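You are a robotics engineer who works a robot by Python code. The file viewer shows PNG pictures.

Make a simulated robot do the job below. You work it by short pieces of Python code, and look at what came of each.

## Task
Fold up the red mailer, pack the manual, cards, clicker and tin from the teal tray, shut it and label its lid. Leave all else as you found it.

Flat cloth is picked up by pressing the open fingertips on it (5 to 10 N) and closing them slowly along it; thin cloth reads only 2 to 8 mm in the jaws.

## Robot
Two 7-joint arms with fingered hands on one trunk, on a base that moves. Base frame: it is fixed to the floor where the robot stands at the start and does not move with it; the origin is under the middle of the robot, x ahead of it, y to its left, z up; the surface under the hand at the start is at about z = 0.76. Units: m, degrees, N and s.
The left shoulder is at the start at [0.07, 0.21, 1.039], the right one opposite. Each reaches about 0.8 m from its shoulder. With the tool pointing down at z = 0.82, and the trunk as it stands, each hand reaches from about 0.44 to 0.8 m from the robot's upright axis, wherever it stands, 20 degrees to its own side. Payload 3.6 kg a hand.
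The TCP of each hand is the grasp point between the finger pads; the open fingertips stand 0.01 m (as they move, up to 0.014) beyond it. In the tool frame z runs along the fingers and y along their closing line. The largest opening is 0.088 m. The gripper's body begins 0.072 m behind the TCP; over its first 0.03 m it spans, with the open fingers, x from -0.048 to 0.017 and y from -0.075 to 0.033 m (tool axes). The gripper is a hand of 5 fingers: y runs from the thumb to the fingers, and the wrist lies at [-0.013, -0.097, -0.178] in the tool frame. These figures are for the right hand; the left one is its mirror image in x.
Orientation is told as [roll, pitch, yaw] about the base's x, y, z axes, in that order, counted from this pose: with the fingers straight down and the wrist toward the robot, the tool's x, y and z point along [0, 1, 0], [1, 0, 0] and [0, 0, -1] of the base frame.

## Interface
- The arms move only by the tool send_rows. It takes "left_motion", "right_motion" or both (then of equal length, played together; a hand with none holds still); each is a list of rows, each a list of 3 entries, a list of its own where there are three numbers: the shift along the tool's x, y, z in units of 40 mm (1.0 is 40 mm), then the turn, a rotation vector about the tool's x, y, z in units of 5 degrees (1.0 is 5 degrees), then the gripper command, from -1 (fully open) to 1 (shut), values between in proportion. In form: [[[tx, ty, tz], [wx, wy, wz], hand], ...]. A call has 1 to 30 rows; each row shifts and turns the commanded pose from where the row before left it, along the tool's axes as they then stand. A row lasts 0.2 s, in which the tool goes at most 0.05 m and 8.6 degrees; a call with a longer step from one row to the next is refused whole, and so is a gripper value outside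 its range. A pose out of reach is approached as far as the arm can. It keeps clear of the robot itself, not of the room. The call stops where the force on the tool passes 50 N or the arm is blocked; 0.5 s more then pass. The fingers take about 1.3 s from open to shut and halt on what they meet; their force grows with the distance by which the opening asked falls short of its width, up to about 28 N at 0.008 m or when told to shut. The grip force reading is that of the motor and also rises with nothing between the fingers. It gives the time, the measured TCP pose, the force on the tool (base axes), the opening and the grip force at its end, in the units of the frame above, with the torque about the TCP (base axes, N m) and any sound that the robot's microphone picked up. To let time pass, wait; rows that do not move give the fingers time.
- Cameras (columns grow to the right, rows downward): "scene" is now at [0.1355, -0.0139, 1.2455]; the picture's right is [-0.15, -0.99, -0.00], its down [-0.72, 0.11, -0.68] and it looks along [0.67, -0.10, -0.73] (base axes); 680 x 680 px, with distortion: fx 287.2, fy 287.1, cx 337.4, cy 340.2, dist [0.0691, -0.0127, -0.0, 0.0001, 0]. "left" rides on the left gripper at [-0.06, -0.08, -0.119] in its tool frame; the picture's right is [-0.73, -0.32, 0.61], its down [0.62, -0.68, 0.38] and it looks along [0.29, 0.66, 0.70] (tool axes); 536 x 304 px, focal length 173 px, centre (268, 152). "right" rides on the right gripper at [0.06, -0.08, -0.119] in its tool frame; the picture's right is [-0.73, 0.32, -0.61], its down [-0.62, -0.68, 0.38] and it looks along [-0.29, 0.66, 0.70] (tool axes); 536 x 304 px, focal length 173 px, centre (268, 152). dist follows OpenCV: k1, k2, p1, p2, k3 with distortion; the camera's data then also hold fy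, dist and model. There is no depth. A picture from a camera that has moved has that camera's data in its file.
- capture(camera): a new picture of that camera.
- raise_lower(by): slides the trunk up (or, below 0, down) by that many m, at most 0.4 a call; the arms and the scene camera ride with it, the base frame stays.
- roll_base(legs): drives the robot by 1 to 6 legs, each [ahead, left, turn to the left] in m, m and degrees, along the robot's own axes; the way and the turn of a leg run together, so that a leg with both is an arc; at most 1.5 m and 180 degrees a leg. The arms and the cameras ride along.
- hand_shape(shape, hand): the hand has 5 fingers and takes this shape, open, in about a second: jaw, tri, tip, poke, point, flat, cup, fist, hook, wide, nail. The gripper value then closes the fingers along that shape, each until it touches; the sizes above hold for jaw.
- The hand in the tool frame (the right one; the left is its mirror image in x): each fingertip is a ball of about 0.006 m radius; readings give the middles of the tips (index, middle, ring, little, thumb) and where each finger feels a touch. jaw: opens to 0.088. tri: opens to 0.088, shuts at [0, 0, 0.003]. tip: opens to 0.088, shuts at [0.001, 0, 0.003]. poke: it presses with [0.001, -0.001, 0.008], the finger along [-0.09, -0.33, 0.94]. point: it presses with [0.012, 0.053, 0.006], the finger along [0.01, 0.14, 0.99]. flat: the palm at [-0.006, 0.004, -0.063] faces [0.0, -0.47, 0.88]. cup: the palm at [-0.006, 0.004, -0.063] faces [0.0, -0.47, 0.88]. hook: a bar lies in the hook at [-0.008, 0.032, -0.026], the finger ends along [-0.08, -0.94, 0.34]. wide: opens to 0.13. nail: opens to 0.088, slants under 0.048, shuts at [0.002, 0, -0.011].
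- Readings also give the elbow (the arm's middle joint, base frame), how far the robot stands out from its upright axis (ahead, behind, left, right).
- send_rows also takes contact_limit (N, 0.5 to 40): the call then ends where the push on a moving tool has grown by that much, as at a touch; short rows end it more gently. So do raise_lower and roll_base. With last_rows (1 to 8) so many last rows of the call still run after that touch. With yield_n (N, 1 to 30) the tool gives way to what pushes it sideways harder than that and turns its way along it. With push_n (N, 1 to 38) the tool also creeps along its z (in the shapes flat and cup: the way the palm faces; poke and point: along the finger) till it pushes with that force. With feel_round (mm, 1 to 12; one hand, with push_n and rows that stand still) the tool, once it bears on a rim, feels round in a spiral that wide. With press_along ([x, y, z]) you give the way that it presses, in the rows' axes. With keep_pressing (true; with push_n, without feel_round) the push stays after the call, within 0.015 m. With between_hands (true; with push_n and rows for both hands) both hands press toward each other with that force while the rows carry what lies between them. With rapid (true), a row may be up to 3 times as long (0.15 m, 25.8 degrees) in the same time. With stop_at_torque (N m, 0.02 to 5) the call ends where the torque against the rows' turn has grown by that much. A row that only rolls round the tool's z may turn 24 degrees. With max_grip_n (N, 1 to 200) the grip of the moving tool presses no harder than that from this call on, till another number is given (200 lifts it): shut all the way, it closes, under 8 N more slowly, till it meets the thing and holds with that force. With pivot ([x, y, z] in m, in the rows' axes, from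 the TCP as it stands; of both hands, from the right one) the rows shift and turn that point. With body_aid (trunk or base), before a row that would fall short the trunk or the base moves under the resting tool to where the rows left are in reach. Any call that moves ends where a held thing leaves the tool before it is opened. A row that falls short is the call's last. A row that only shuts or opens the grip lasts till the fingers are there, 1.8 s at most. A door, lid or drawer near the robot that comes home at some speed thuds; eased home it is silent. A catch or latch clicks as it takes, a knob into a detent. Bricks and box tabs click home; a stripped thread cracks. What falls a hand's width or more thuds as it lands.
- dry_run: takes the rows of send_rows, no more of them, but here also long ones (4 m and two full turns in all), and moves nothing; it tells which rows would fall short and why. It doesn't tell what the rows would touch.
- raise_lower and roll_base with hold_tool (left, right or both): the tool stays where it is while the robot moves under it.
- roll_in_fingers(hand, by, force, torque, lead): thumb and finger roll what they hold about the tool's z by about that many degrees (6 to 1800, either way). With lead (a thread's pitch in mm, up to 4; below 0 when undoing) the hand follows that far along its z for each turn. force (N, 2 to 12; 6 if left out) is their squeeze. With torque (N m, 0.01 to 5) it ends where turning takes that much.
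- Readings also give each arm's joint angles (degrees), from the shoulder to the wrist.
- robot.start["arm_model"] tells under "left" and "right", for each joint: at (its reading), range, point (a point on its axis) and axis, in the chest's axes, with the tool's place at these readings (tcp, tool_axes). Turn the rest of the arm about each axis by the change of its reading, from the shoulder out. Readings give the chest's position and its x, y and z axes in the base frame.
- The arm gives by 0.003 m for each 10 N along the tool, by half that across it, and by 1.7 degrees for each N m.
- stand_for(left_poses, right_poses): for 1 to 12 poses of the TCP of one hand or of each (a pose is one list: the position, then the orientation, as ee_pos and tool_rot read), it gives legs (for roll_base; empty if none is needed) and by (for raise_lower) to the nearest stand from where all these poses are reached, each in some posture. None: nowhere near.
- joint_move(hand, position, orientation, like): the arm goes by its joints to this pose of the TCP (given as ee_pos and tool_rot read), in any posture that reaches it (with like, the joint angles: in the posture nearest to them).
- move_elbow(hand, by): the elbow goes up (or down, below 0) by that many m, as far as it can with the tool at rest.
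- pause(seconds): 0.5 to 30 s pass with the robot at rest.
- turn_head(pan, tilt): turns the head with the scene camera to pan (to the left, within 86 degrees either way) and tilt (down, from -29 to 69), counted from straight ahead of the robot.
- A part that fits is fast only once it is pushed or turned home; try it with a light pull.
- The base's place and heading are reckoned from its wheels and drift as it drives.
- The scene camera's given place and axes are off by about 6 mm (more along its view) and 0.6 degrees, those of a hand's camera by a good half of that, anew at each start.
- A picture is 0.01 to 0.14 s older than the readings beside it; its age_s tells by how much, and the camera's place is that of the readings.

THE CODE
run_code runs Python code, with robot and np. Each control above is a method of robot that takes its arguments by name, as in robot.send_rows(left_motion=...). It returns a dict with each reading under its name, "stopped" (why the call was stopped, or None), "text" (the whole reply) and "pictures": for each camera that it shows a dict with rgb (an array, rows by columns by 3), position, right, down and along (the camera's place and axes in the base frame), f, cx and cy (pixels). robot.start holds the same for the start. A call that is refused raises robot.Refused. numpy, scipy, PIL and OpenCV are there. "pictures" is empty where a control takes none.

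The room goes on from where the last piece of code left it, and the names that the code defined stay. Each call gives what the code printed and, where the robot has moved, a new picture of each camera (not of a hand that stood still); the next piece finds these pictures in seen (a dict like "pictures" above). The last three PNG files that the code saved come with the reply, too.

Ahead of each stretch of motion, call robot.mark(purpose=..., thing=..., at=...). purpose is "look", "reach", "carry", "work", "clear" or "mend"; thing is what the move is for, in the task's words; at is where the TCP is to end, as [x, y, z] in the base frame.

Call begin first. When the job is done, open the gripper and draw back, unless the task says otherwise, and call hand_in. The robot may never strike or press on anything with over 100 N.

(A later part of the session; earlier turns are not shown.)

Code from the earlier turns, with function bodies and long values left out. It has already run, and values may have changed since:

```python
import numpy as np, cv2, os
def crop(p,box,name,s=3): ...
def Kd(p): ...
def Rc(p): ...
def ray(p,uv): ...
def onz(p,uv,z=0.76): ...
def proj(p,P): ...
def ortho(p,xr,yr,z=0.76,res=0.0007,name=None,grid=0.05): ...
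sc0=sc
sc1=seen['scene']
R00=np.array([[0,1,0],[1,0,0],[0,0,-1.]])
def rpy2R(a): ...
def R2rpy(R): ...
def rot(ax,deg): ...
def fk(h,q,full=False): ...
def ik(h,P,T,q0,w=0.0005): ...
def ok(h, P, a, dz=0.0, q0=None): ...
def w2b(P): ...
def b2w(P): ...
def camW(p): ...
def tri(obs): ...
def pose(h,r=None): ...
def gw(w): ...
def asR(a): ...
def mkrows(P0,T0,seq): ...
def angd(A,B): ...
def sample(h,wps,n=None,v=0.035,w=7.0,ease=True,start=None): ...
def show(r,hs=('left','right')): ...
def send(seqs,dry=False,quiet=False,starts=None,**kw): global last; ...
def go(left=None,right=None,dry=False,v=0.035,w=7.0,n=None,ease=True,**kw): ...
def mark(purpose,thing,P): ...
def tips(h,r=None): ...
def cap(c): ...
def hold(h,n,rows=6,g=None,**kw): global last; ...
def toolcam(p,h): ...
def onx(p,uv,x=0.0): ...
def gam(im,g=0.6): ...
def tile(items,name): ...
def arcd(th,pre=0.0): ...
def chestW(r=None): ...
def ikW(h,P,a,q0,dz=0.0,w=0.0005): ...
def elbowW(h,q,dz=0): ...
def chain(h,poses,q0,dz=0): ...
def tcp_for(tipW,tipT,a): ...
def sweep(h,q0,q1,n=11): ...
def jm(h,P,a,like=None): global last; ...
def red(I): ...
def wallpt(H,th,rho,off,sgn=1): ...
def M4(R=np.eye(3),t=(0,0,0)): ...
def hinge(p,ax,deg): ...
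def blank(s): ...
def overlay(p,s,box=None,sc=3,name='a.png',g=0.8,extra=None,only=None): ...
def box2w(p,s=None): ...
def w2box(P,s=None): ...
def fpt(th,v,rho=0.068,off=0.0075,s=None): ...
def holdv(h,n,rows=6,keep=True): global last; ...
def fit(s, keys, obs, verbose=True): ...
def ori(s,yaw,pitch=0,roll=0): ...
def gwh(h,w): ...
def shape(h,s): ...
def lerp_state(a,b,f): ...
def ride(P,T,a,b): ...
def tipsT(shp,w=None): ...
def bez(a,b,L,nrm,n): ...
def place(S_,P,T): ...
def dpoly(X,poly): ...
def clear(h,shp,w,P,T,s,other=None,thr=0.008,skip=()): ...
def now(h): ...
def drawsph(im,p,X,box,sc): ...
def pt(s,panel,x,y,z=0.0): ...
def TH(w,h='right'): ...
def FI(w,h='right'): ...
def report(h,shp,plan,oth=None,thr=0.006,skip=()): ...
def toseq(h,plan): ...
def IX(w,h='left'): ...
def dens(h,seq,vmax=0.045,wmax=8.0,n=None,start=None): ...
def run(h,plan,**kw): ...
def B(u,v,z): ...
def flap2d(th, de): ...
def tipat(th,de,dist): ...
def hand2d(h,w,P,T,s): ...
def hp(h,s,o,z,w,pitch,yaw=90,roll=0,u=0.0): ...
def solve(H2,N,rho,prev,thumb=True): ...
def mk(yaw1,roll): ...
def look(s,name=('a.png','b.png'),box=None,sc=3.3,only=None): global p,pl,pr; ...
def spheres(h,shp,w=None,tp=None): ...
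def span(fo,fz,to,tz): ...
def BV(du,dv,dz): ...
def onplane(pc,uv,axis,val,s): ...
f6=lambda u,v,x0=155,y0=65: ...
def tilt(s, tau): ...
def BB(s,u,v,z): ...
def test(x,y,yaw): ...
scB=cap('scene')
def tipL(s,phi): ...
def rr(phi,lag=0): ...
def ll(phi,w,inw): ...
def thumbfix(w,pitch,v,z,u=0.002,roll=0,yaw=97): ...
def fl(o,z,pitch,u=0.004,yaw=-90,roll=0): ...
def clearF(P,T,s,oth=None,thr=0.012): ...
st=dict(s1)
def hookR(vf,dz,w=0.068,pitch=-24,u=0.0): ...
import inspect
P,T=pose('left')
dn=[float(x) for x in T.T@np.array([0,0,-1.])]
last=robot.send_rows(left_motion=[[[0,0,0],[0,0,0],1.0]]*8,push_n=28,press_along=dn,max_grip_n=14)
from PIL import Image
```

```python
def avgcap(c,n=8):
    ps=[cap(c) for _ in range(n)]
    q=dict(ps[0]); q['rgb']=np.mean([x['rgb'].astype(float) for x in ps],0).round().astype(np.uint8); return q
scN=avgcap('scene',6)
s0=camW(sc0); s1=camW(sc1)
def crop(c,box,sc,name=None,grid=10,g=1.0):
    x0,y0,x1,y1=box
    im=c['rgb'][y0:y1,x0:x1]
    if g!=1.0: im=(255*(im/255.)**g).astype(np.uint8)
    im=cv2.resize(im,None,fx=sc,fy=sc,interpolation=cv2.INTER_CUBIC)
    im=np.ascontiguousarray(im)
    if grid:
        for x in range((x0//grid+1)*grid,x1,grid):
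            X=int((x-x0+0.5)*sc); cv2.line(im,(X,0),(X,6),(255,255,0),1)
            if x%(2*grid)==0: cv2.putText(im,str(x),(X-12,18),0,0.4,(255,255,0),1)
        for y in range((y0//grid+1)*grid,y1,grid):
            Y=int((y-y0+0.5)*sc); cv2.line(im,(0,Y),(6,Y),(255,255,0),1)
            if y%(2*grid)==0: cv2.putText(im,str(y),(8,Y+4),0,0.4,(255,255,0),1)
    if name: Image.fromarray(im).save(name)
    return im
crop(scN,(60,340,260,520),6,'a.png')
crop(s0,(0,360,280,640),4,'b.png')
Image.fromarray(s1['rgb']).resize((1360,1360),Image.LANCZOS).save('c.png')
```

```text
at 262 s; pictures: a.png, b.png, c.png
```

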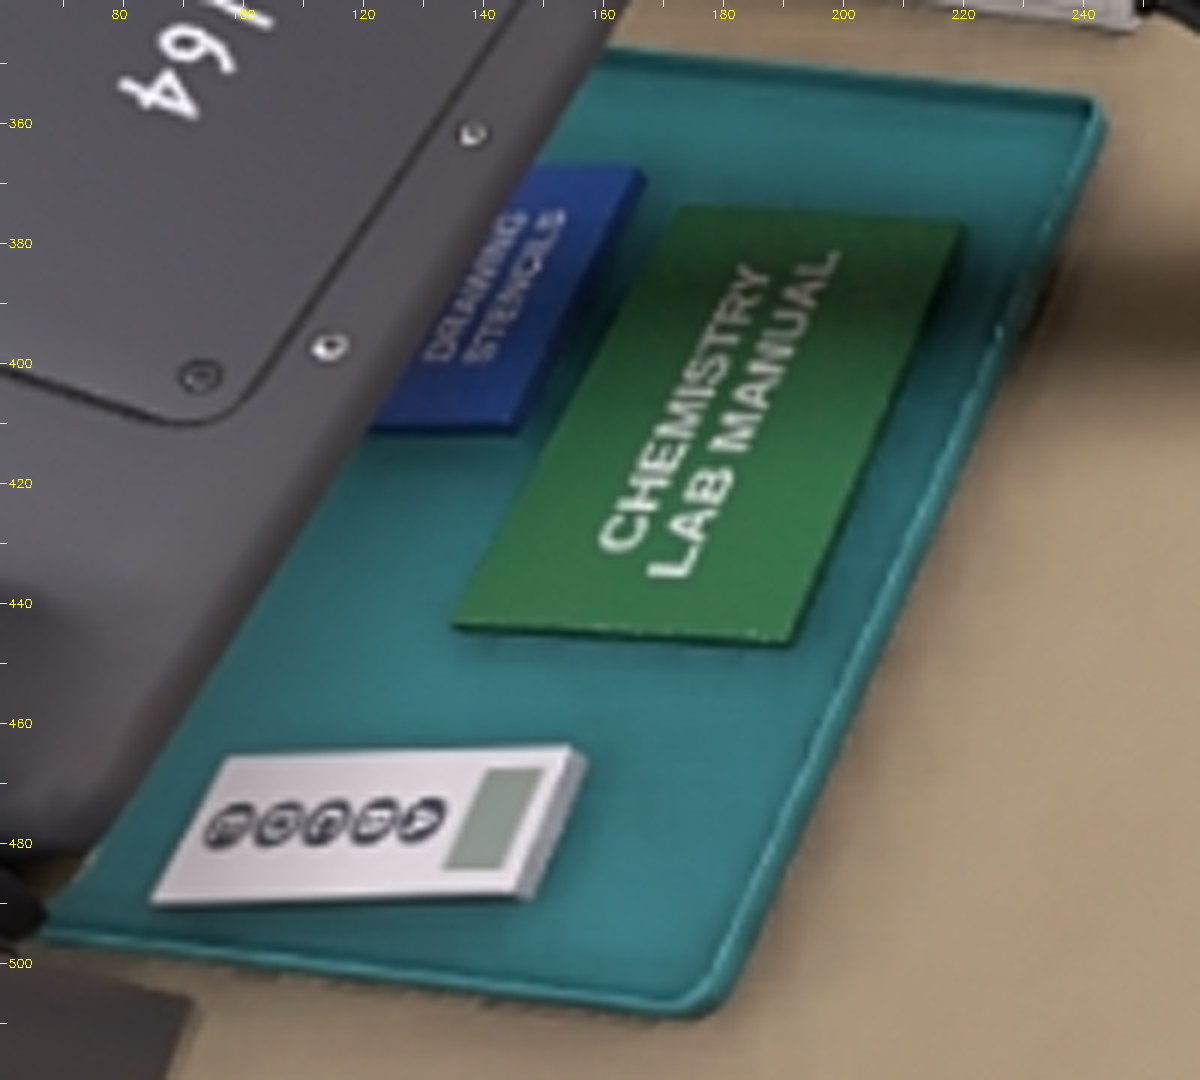

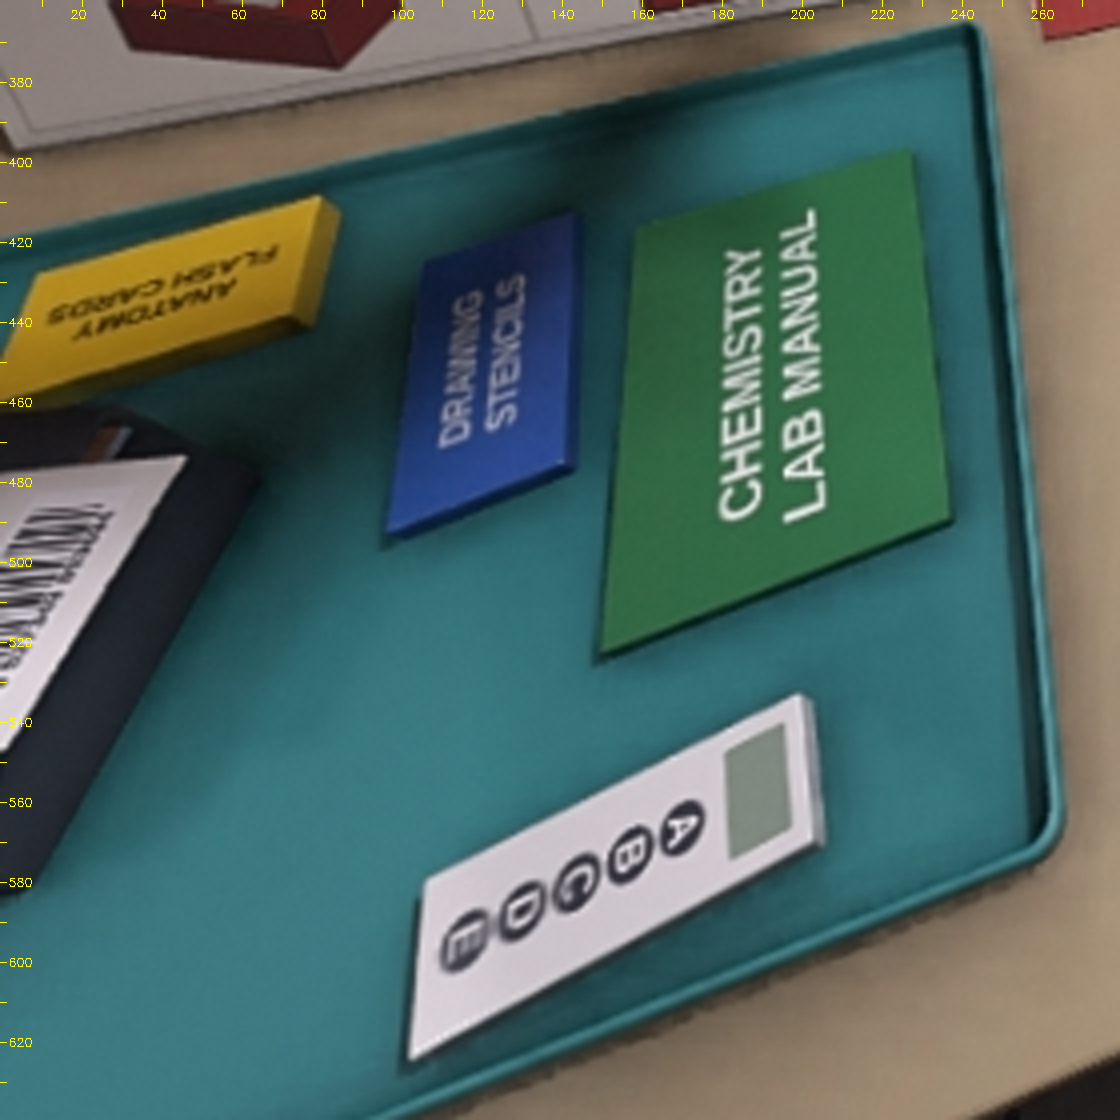

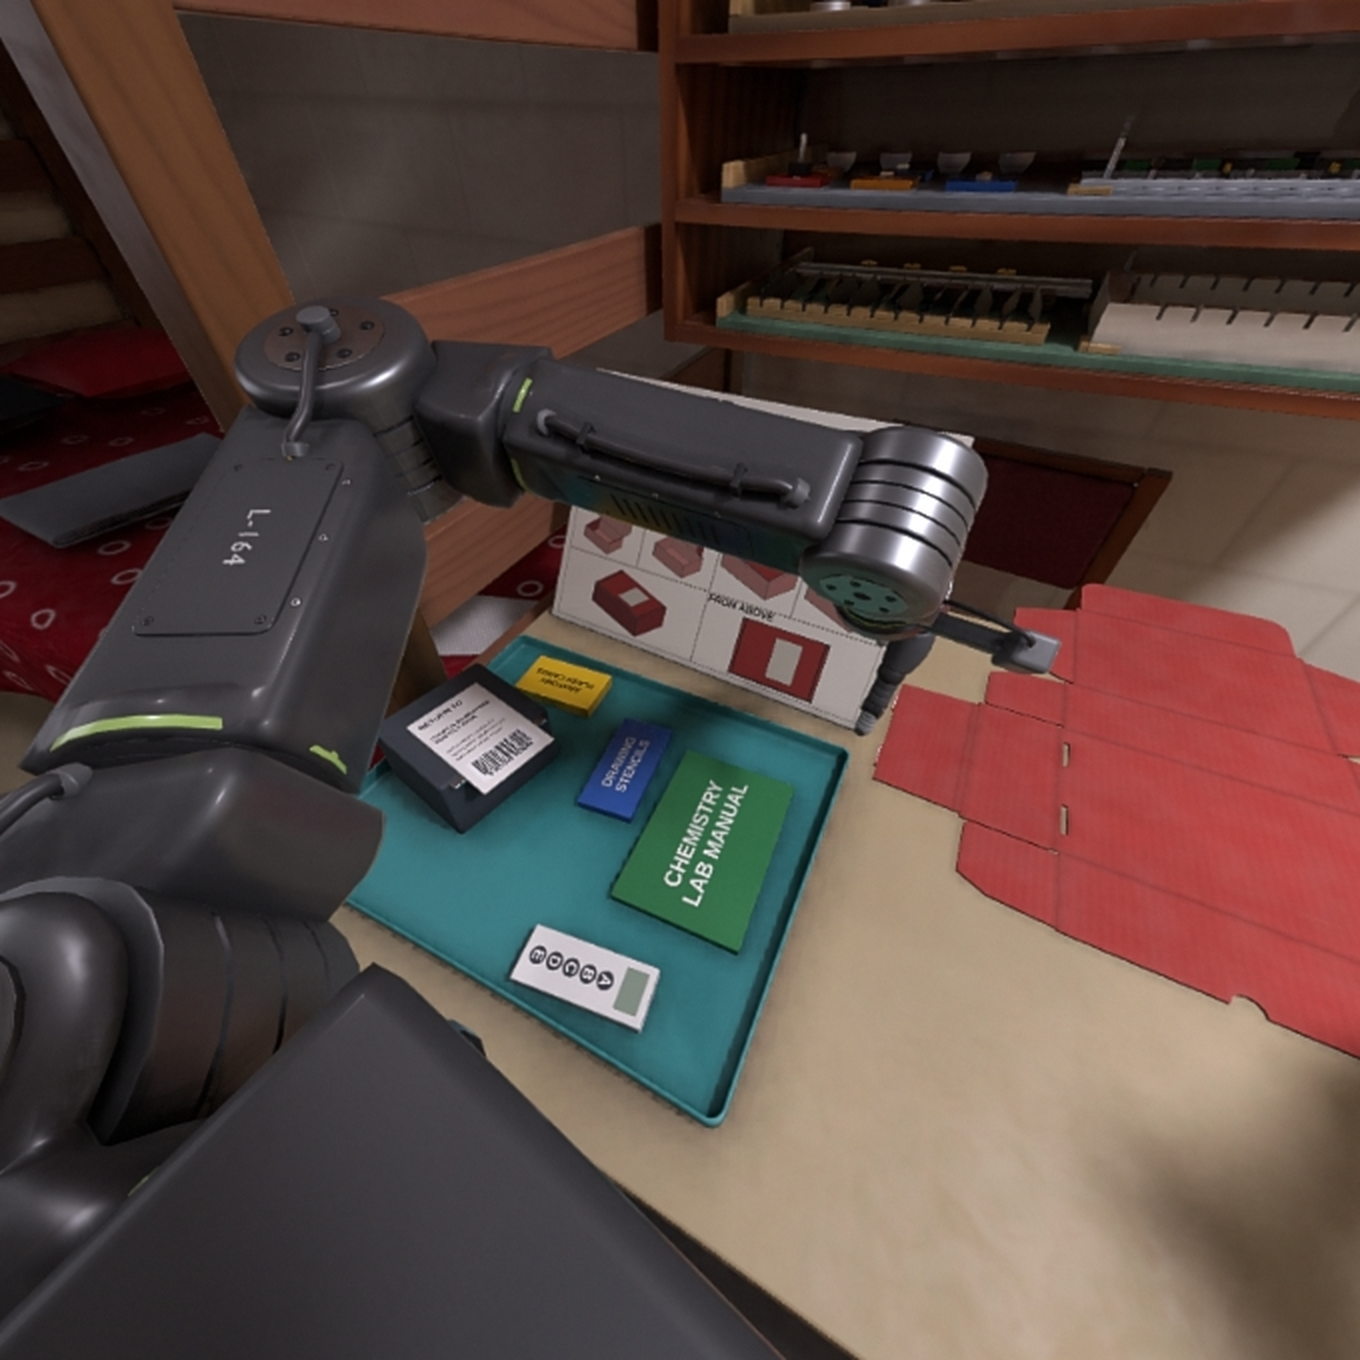

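```python
def px(box,sc,pts): return [(box[0]+x/sc-0.5,box[1]+y/sc-0.5) for x,y in pts]
np.set_printoptions(precision=4,suppress=True)
def rect(c,uv,z):
    X=onz(c,uv,z); cen=X.mean(0)
    e=[X[(i+1)%4]-X[i] for i in range(4)]
    print('  c',cen,'edges',[round(float(np.linalg.norm(x)),4) for x in e],'ang',[round(float(np.degrees(np.arctan2(x[1],x[0]))),1) for x in e]); return X
mN=px((60,340),6,[(681,206),(961,222),(790,640),(452,622)])
m0=px((0,360),4,[(636,227),(911,149),(951,518),(601,652)])
print('manual'); rect(scN,mN,0.772); rect(s0,m0,0.772)
for a,b in zip(mN,m0): print(tri([(scN,a),(s0,b)]))
cN=px((60,340),6,[(227,756),(570,744),(516,894),(150,904)])
c0=px((0,360),4,[(425,882),(802,693),(812,840),(409,1060)])
print('clicker'); rect(scN,cN,0.778); rect(s0,c0,0.778)
for a,b in zip(cN,c0): print(tri([(scN,a),(s0,b)]))
t0=px((0,360),4,[(425,263),(570,212),(562,460),(387,527)])
print('tin'); rect(s0,t0,0.775)
crop(s1,(170,300,350,430),7,'a.png',g=0.7)
crop(s1,(240,350,440,570),5,'b.png')
crop(scB,(0,320,200,440),6,'c.png',g=0.7)
```

```text
manual
  c [0.383 0.399 0.772] edges [0.1136, 0.1677, 0.1145, 0.1678] ang [-86.4, -176.1, 93.7, 3.6]
  c [0.3837 0.4024 0.772 ] edges [0.1152, 0.1685, 0.1154, 0.1693] ang [-87.1, -176.4, 93.3, 3.6]
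(array([0.4685, 0.4677, 0.7649]), [0.0014, 0.0014])
(array([0.4739, 0.3512, 0.7668]), [0.0006, 0.0006])
(array([0.306 , 0.3415, 0.7626]), [0.0002, 0.0002])
(array([0.2999, 0.4603, 0.7592]), [0.0006, 0.0006])
clicker
  c [0.2333 0.434  0.778 ] edges [0.1043, 0.0432, 0.1059, 0.0419] ang [-81.6, -168.8, 97.7, 9.1]
  c [0.2334 0.4368 0.778 ] edges [0.1055, 0.0407, 0.1048, 0.0411] ang [-81.9, -173.1, 98.3, 8.0]
(array([0.2484, 0.4966, 0.769 ]), [0.0, 0.0])
(array([0.2625, 0.3885, 0.7741]), [0.0003, 0.0003])
(array([0.2225, 0.3865, 0.7643]), [0.0008, 0.0008])
(array([0.2071, 0.4923, 0.7661]), [0.0003, 0.0003])
tin
  c [0.4194 0.511  0.775 ] edges [0.0533, 0.1134, 0.0549, 0.111] ang [-81.1, -172.5, 96.3, 6.6]
at 262 s; pictures: a.png, b.png, c.png
```

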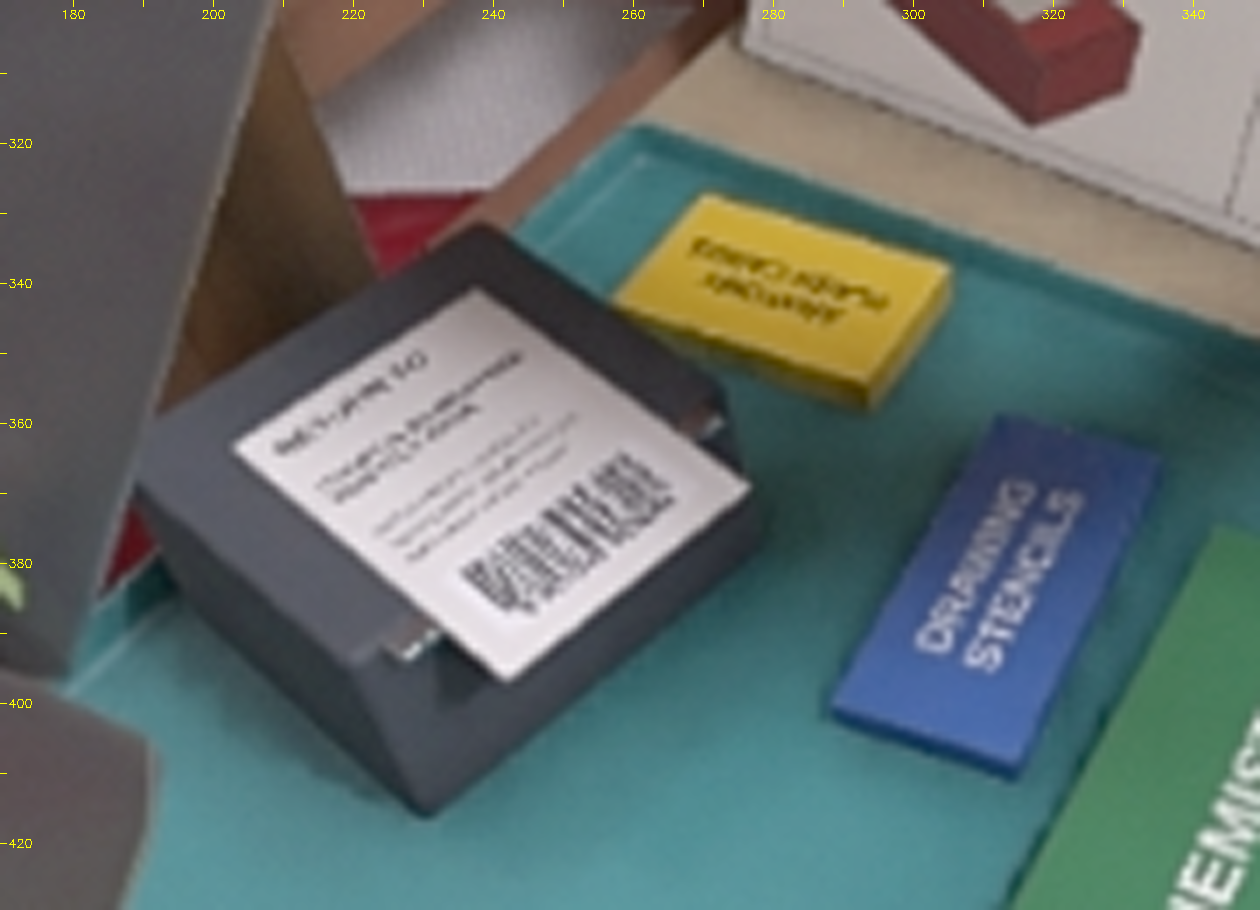

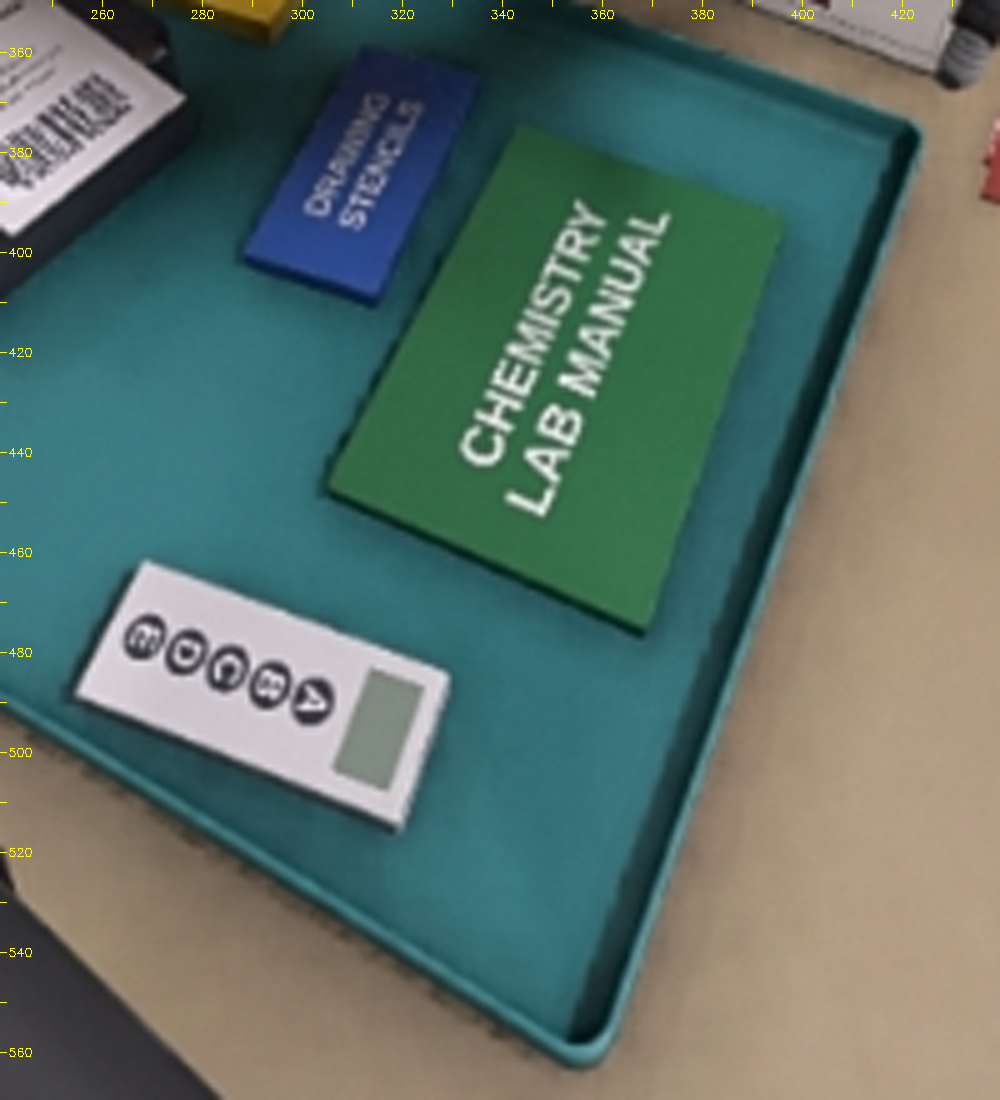

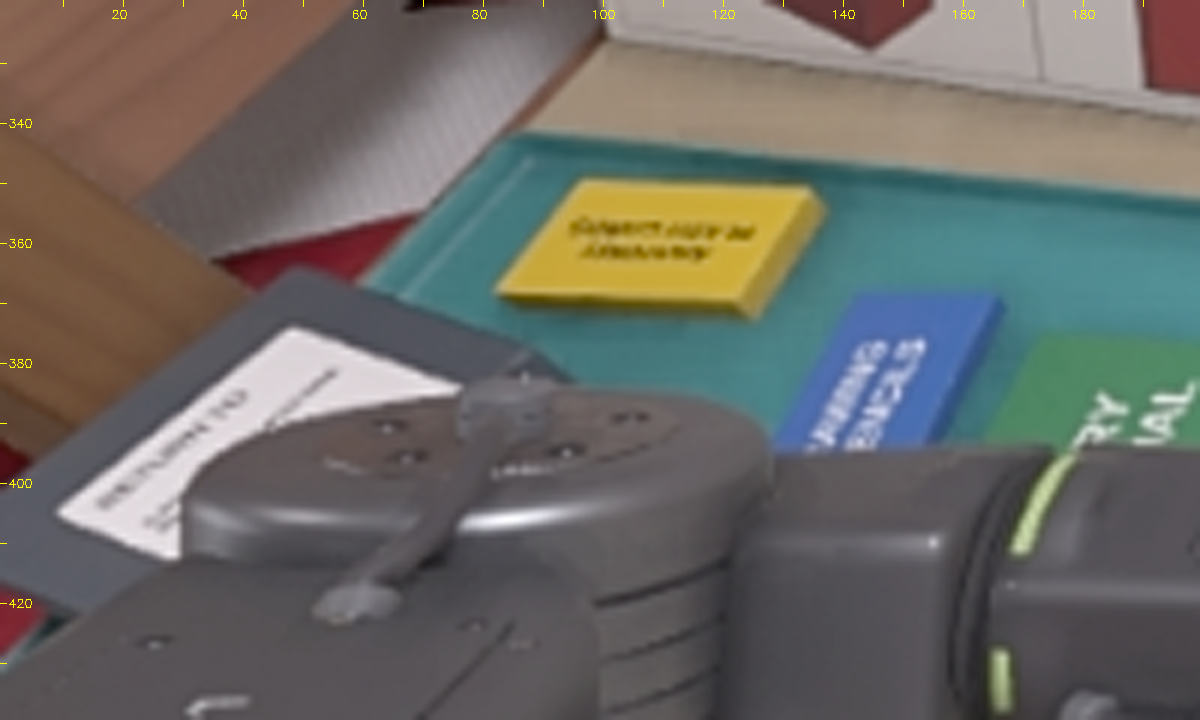

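```python
def thick(c,top,bot,zb=0.763):
    Xb=onz(c,[bot],zb)[0]; 
    zs=np.linspace(zb,zb+0.09,181); e=[np.linalg.norm(proj(c,[[Xb[0],Xb[1],z]])[0]-np.array(top)) for z in zs]
    i=int(np.argmin(e)); return Xb,round(zs[i]-zb,4),round(e[i],2)
b1=(170,300);b2=(240,350)
print('cards',thick(s1,*px(b1,7,[(869,384),(870,410)])),thick(scB,*px((0,320),6,[(738,301),(755,319)])),thick(s0,*px((0,360),4,[(293,314),(310,333)])),thick(s0,*px((0,360),4,[(319,195),(341,213)])))
print('tin',thick(s1,*px(b1,7,[(1021,762),(1016,777)])),thick(s1,*px(b1,7,[(834,703),(834,717)])),thick(s0,*px((0,360),4,[(562,460),(573,470)])),thick(scN,*px((60,340),6,[(636,166),(648,180)])))
print('manual',thick(s1,*px(b2,5,[(646,625),(642,636)])),thick(s1,*px(b2,5,[(328,484),(328,494)])),thick(s0,*px((0,360),4,[(601,652),(602,661)])))
print('clicker',thick(scN,*px((60,340),6,[(570,744),(588,757)])),thick(scN,*px((60,340),6,[(516,894),(532,900)])),thick(s0,*px((0,360),4,[(802,693),(814,700)])))
print('disp',thick(s1,*px(b1,7,[(140,470),(165,560)])))
print('cards');  XC=rect(s1,px(b1,7,[(705,194),(950,264),(869,384),(614,303)]),0.783); rect(scB,px((0,320),6,[(581,178),(808,186),(738,301),(496,291)]),0.783)
print('tin');  XT=rect(s1,px(b1,7,[(998,414),(1160,455),(1021,762),(834,703)]),0.773)
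print('manual'); XM=rect(s1,px(b2,5,[(520,125),(783,214),(646,625),(328,484)]),0.772)
print('clicker'); XK=rect(s1,px(b2,5,[(145,561),(449,674),(400,828),(76,693)]),0.777)
print('label corners',tri([(s1,px(b1,7,[(476,289)])[0]),(scB,px((0,320),6,[(292,327)])[0])]),tri([(s1,px(b1,7,[(233,447)])[0]),(scB,px((0,320),6,[(57,514)])[0])]),tri([(s1,px(b1,7,[(751,487)])[0]),(s0,px((0,360),4,[(187,457)])[0])]))
# post: two planes
def plane(c,a,b):
    d=ray(c,[a,b]); n=np.cross(d[0],d[1]); n/=np.linalg.norm(n); return n,n@c['position']
n1,d1=plane(s1,(90,10),(222,338)); n2,d2=plane(scB,(0,341),(42,370))
for z in (0.8,1.0,1.2):
    print(z,np.linalg.solve(np.array([n1[:2],n2[:2]]),np.array([d1-n1[2]*z,d2-n2[2]*z])))
print(n1,n2,s1['position'])
print('tray corners',onz(s1,px(b1,7,[(634,120)])+px(b2,5,[(920,122),(590,1065)])+px(b1,7,[(90,640)]),0.775))
print('table left edge',onz(s1,px(b1,7,[(735,30),(525,215)]),0.76))
```

```text
cards (array([0.4609, 0.5826, 0.763 ]), np.float64(0.012), np.float64(0.47)) (array([0.4606, 0.5842, 0.763 ]), np.float64(0.0125), np.float64(0.19)) (array([0.4589, 0.588 , 0.763 ]), np.float64(0.0125), np.float64(1.7)) (array([0.5174, 0.5922, 0.763 ]), np.float64(0.0155), np.float64(0.23))
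tin (array([0.3674, 0.4726, 0.763 ]), np.float64(0.007), np.float64(0.94)) (array([0.3605, 0.5277, 0.763 ]), np.float64(0.0065), np.float64(0.43)) (array([0.3675, 0.4785, 0.763 ]), np.float64(0.0095), np.float64(0.45)) (array([0.4785, 0.4876, 0.763 ]), np.float64(0.0105), np.float64(0.09))
manual (array([0.304 , 0.3354, 0.763 ]), np.float64(0.0095), np.float64(0.4)) (array([0.2967, 0.4496, 0.763 ]), np.float64(0.0075), np.float64(0.35)) (array([0.2963, 0.4581, 0.763 ]), np.float64(0.003), np.float64(1.87))
clicker (array([0.2621, 0.3877, 0.763 ]), np.float64(0.0125), np.float64(0.15)) (array([0.2208, 0.3812, 0.763 ]), np.float64(0.0095), np.float64(0.33)) (array([0.262 , 0.3881, 0.763 ]), np.float64(0.012), np.float64(0.11))
disp (array([0.3165, 0.7346, 0.763 ]), np.float64(0.036), np.float64(3.43))
cards
  c [0.4803 0.6264 0.783 ] edges [0.0929, 0.0574, 0.093, 0.0561] ang [-84.3, -174.0, 94.9, 5.9]
  c [0.4819 0.6272 0.783 ] edges [0.0929, 0.0583, 0.0942, 0.0572] ang [-84.9, -172.8, 94.5, 6.0]
tin
  c [0.4192 0.5057 0.773 ] edges [0.0537, 0.1138, 0.0559, 0.1126] ang [-80.9, -171.5, 97.8, 7.5]
manual
  c [0.3843 0.3975 0.772 ] edges [0.1124, 0.1686, 0.114, 0.168] ang [-85.8, -175.8, 93.9, 3.7]
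clicker
  c [0.2334 0.4311 0.777 ] edges [0.1047, 0.0422, 0.1059, 0.0411] ang [-81.7, -170.6, 97.6, 7.9]
label corners (array([0.3951, 0.6619, 0.841 ]), [0.0005, 0.0005]) (array([0.3207, 0.6773, 0.8416]), [0.0006, 0.0006]) (array([0.3542, 0.5322, 0.8688]), [0.0002, 0.0002])
0.8 [0.4412 0.7761]
1.0 [0.4358 0.7637]
1.2 [0.4305 0.7514]
[-0.8299  0.5578  0.0122] [-0.927   0.3751 -0.0017] [0.1257 0.2969 1.2487]
tray corners [[0.5308 0.7287 0.775 ]
 [0.5401 0.312  0.775 ]
 [0.1979 0.3062 0.775 ]
 [0.2825 0.7204 0.775 ]]
table left edge [[0.6053 0.7416 0.76  ]
 [0.4845 0.7437 0.76  ]]
at 262 s; pictures: none, as the robot has not moved
```

```python
def Y(yaw,pitch=0,roll=0): return rot([0,0,1],yaw)@rot([0,1,0],pitch)@rot([1,0,0],roll)@R00
print('elbows',b2w(last['left_elbow']),b2w(last['right_elbow']))
PL,TL=pose('left'); PR,TR=pose('right')
MAN=np.array([0.393,0.399,0.772])
wl=[(PL+[0,0,0.008],TL,gwh('left',0.03)),(PL+[-0.003,0,0.05],TL,gwh('left',0.036)),(np.array([0.43,-0.02,0.885]),Y(-90),gwh('left',0.05)),(np.array([0.405,0.15,0.90]),Y(-88),-1),(np.array([0.393,0.36,0.865]),Y(-86.3),-1),(np.array([MAN[0],MAN[1],0.835]),Y(-86.3),-1)]
wr=[(PR+[0,0,0.004],TR,1),(PR+[0,0,0.05],TR,1),(np.array([0.435,-0.19,0.89]),Y(85),0.8),(np.array([0.41,-0.37,0.93]),Y(55),0)]
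sl=sample('left',wl,None,0.04,7); sr=sample('right',wr,len(sl),0.04,7)
print(len(sl),len(sr))
send({'left':sl,'right':sr},dry=True)
q=chain('left',[(p_,t_) for p_,t_,g_ in sl[::3]+[sl[-1]]],last['left_joint angles'])
for (P,T,g) in sl[:10]: print(np.round(P,3),round(g,2),clear('left','jaw',max(0.012,(1-g)/2*0.088),P,T,st,None,0.004))
for (P,T,g) in sr[::2]: print(np.round(P,3),round(g,2),clear('right','jaw',(1-g)/2*0.13,P,T,st,None,0.01))
print(robot.start['arm_model']['left'])
```

```text
elbows [0.3725 0.2503 1.1644] [ 0.2627 -0.4404  1.0957]
17 17
every row is in reach
left fingertips at the last pose, as now bent (base frame): [[0.369, 0.176, 0.824], [0.384, 0.178, 0.824], [0.398, 0.178, 0.826], [0.412, 0.179, 0.836], [0.371, 0.192, 0.825]]
right fingertips at the last pose, as now bent (base frame): [[0.487, -0.579, 0.923], [0.498, -0.583, 0.924], [0.514, -0.584, 0.923], [0.527, -0.588, 0.933], [0.496, -0.57, 0.925]]
[ 0.442 -0.036  0.774] [  3.  -2. -90.] [  93   11 -139   90  -16    8   98] err 0.000 0.0 elbow [0.37 0.25 1.16]
[ 0.437 -0.034  0.845] [  2.  -2. -90.] [ 106   11 -141   99  -13    9  103] err 0.000 0.0 elbow [0.36 0.25 1.23]
[0.418 0.038 0.895] [  0.   0. -89.] [ 118   22 -146  111  -13   14  103] err 0.000 0.0 elbow [0.33 0.31 1.28]
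[0.403 0.17  0.9  ] [  0.   0. -88.] [ 119   52 -146  116  -44   29  112] err 0.000 0.0 elbow [0.25 0.44 1.25]
[0.395 0.291 0.884] [  0.   0. -87.] [ 119   72 -146  108  -47   47   98] err 0.000 0.0 elbow [0.17 0.5  1.2 ]
[0.393 0.388 0.845] [  0.   0. -86.] [ 112   76 -145   91  -40   56   79] err 0.000 0.0 elbow [0.15 0.5  1.18]
[0.393 0.399 0.835] [  0.   0. -86.] [ 109   76 -145   88  -38   56   75] err 0.000 0.0 elbow [0.16 0.5  1.18]
[ 0.442 -0.036  0.774] 0.83 ['base:f0_8 3', 'efL:th_10 -1', 'sL:th_10 -4', 'iL:palm -6']
[ 0.442 -0.036  0.778] 0.48 ['sL:palm 1', 'iL:palm -2']
[ 0.441 -0.036  0.799] 0.25 []
[ 0.437 -0.034  0.845] 0.09 []
[ 0.431 -0.022  0.883] -0.11 []
[ 0.425 -0.     0.891] -0.31 []
[0.418 0.038 0.895] -0.51 []
[0.412 0.084 0.898] -0.7 []
[0.407 0.13  0.9  ] -0.9 []
[0.403 0.17  0.9  ] -1.0 []
[ 0.443 -0.161  0.78 ] 1.0 ['base:th_10 8']
[ 0.443 -0.161  0.82 ] 1.0 []
[ 0.44  -0.171  0.862] 0.89 []
[ 0.435 -0.192  0.891] 0.78 []
[ 0.43  -0.218  0.905] 0.61 []
[ 0.424 -0.251  0.917] 0.44 []
[ 0.419 -0.292  0.925] 0.27 []
[ 0.413 -0.34   0.929] 0.09 []
[ 0.41 -0.37  0.93] 0.0 []
{'at': [108.84, 40.83, -98.41, 122.76, 67.14, -80.91, 84.89], 'range': [[-66.0, 170.0], [-23.0, 147.0], [-147.0, 147.0], [2.0, 144.0], [-164.0, 164.0], [-81.0, 81.0], [-172.0, 172.0]], 'point': [[0.0677, 0.1432, 0.0002], [0.0677, 0.2112, 0.0001], [0.1335, 0.2713, 0.0227], [0.3064, 0.39, 0.0775], [0.3499, 0.3026, 0.078], [0.383, 0.1078, 0.0637], [0.4162, 0.1079, 0.0199]], 'axis': [[0.0, -1.0, 0.0008], [-0.325, 0.0008, 0.9457], [-0.7156, -0.654, -0.2454], [0.2311, 0.1099, -0.9667], [-0.1671, 0.9833, 0.0719], [-0.7935, -0.0909, -0.6018], [-0.6043, -0.0003, 0.7968]], 'slides': [False, False, False, False, False, False, False], 'tcp': [0.4804, 0.0953, -0.1138], 'tool_axes': [[-0.0017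, 1.0, -0.0009], [1.0, 0.0017, 0.0031], [0.0031, -0.0009, -1.0]]}
at 262 s; pictures: scene
```

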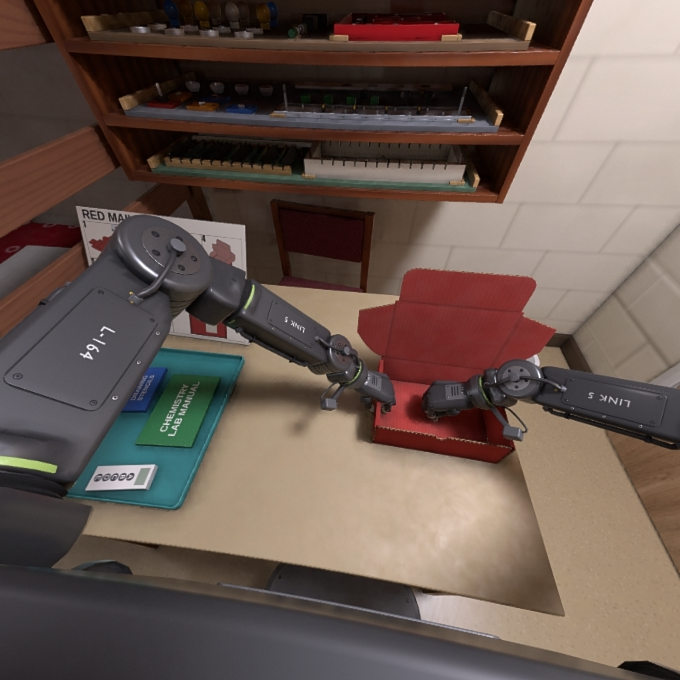

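```python
sl2=[(PL+[0,0,0.005],TL,0.45)]+[(P+(np.array([0,0,0.006]) if i<2 else 0),T,min(g,0.35)) for i,(P,T,g) in enumerate(sl)]
sr2=[(PR,TR,1.0)]+sr
mark('reach','manual',sl2[-1][0])
r=send({'left':sl2,'right':sr2},max_grip_n=200)
print('elbow',b2w(last['left_elbow']))
if not r['stopped']:
    shape('left','wide')
    print(last['left_fingertips'],last['left_width'])
look(st)
```

```text
L pos [0.394  0.3995 0.825 ] rpy [ -0.8   0.  -86.1] F [ 0.5 -1.1  0.9] M [0.01 0.01 0.  ] w 0.0862 gf 0.0 q [  94   78 -126   88  -44   58   78]
R pos [ 0.4117 -0.3706  0.9245] rpy [ 0.2 -0.2 55.4] F [0.5 0.3 0.3] M [ 0.02  0.01 -0.05] w 0.06 gf 0.1 q [  98   92 -110  110  -66   51  130]
   > left joints allow a turn about the tool's z of: [70.0, -50.0]
   > right joints allow a turn about the tool's z of: [20.0, -70.0]
elbow [0.1543 0.5029 1.1559]
left wide [[-0.0046, 0.0684, -0.0084], [0.0093, 0.0703, -0.0102], [0.0225, 0.0692, -0.0134], [0.0388, 0.062, -0.0279], [0.0004, -0.0699, -0.0126]] 0.1195 None
[[-0.0046, 0.0684, -0.0084], [0.0093, 0.0703, -0.0102], [0.0225, 0.0692, -0.0134], [0.0388, 0.062, -0.0279], [0.0004, -0.0699, -0.0126]] 0.1195
at 268 s; pictures: scene, right, left, a.png, b.png
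```

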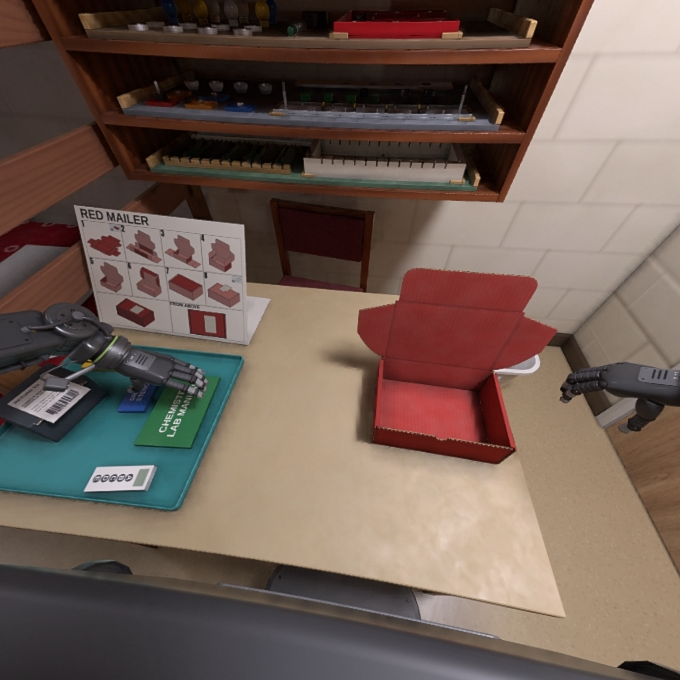

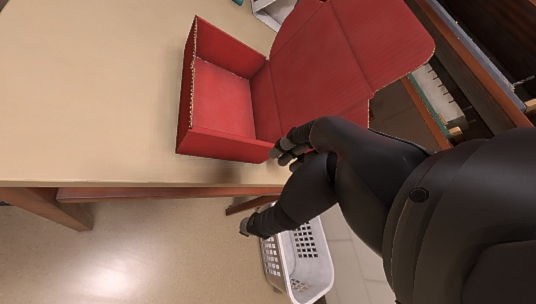

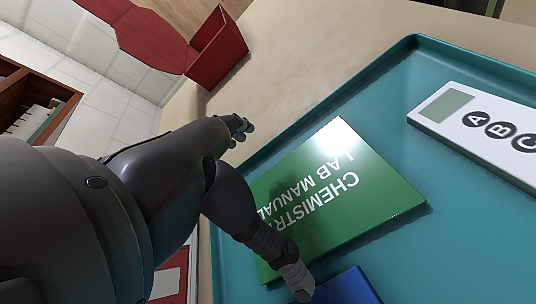

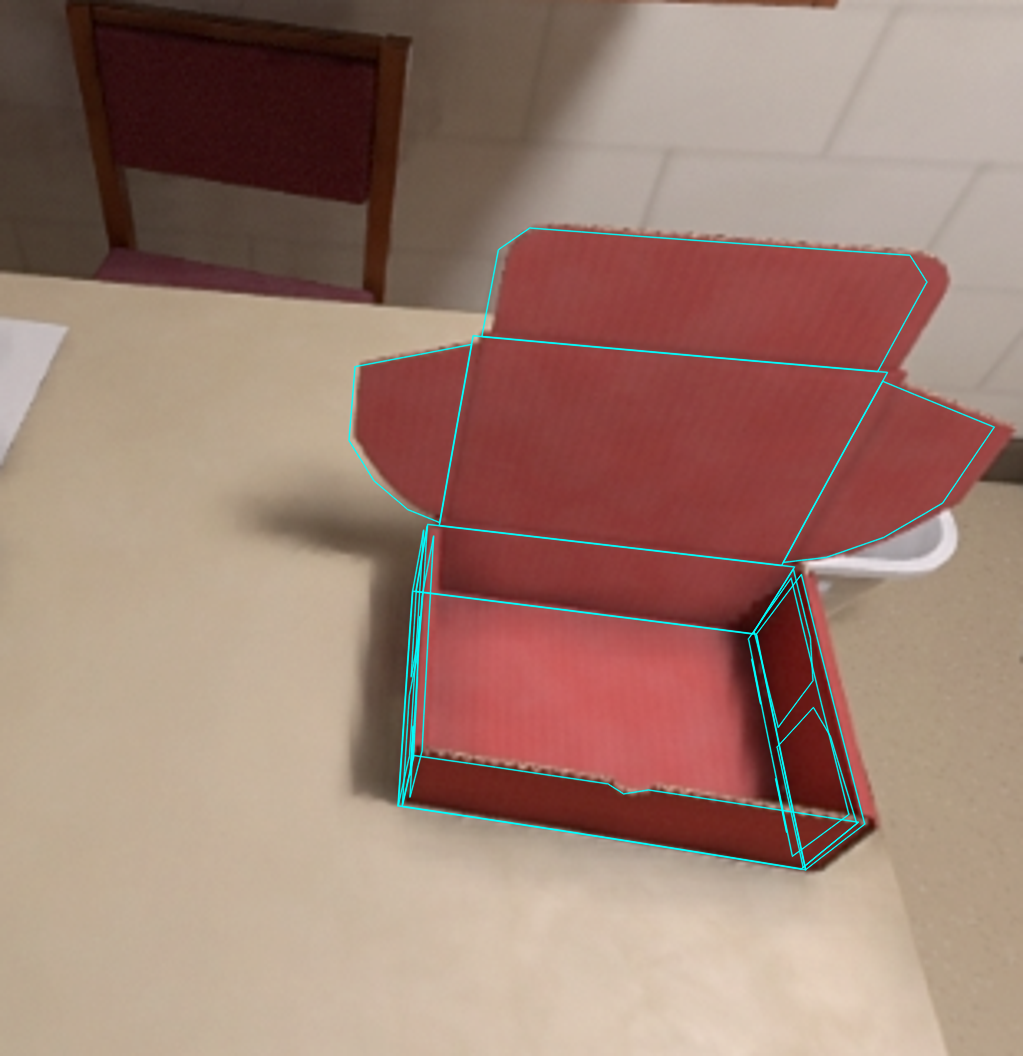

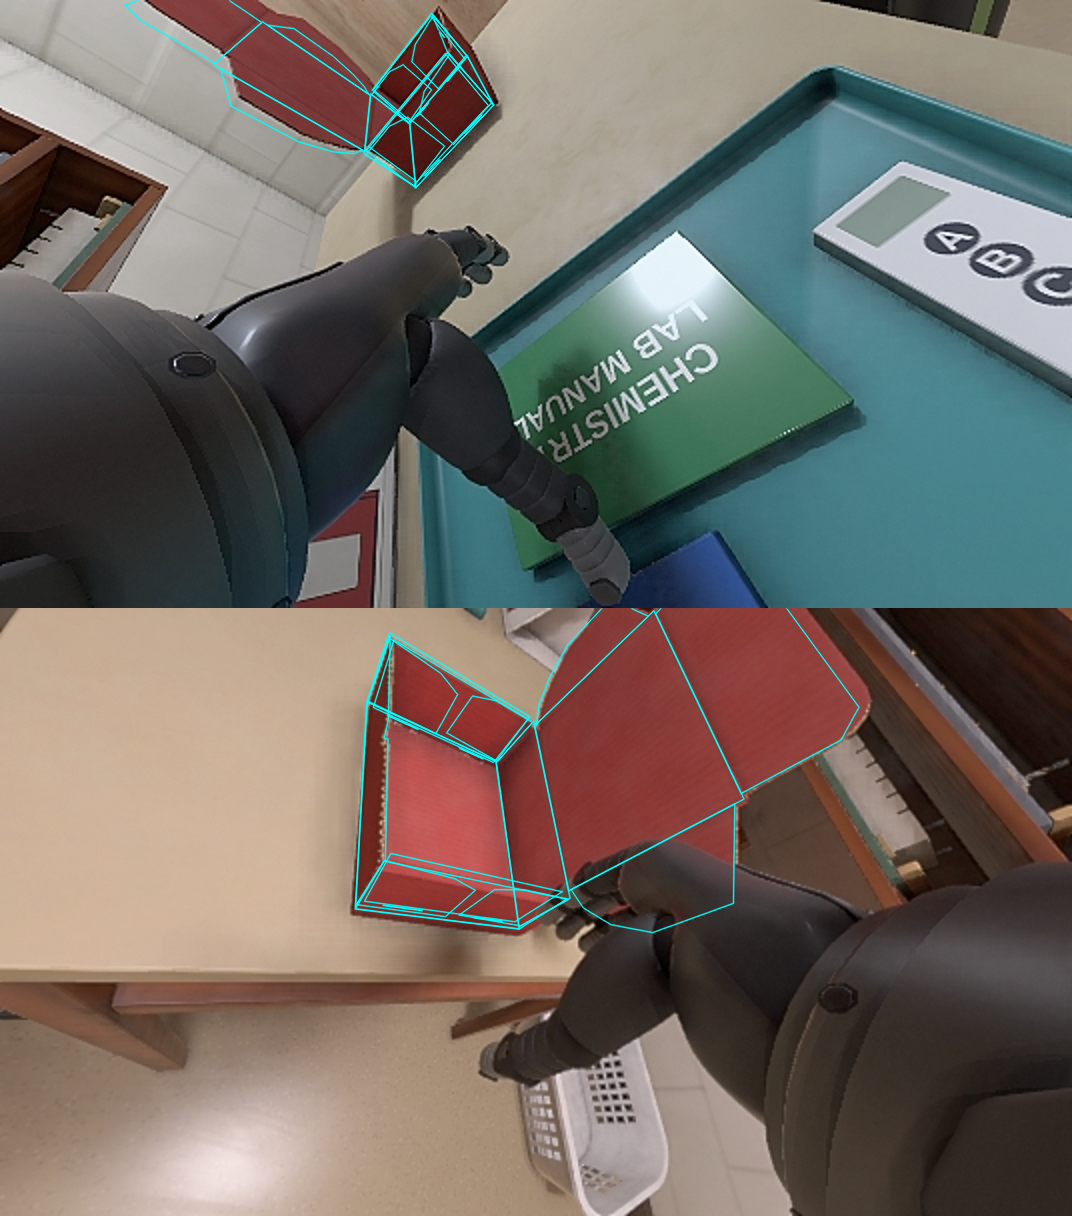

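```python
rr=robot.capture(camera='left'); print({k:rr[k] for k in rr if k.startswith('left_')})
pl=avgcap('left',4); scM=avgcap('scene',6)
crop(pl,(220,100,460,304),5,'a.png',g=0.8)
crop(scM,(0,290,260,520),5,'b.png',g=0.8)
print(onz(pl,px((0,0),2,[(678,232),(853,402),(526,569),(717,532)]),0.772))
print(onz(pl,px((0,0),2,[(903,162),(815,231)]),0.776))
P,T=pose('left'); tips=P+np.array(rr['left_fingertips'])@T.T; print(tips, proj(pl,tips), proj(scM,tips))
```

```text
{}
[[0.3106 0.3389 0.772 ]
 [0.3053 0.4516 0.772 ]
 [0.47   0.4585 0.772 ]
 [0.3734 0.4723 0.772 ]]
[[0.2288 0.3818 0.776 ]
 [0.2691 0.387  0.776 ]]
Traceback (most recent call last):
  File "code133", line 7, in <module>
    P,T=pose('left'); tips=P+np.array(rr['left_fingertips'])@T.T; print(tips, proj(pl,tips), proj(scM,tips))
                                      ~~^^^^^^^^^^^^^^^^^^^
KeyError: 'left_fingertips'
at 268 s; pictures: a.png, b.png
```

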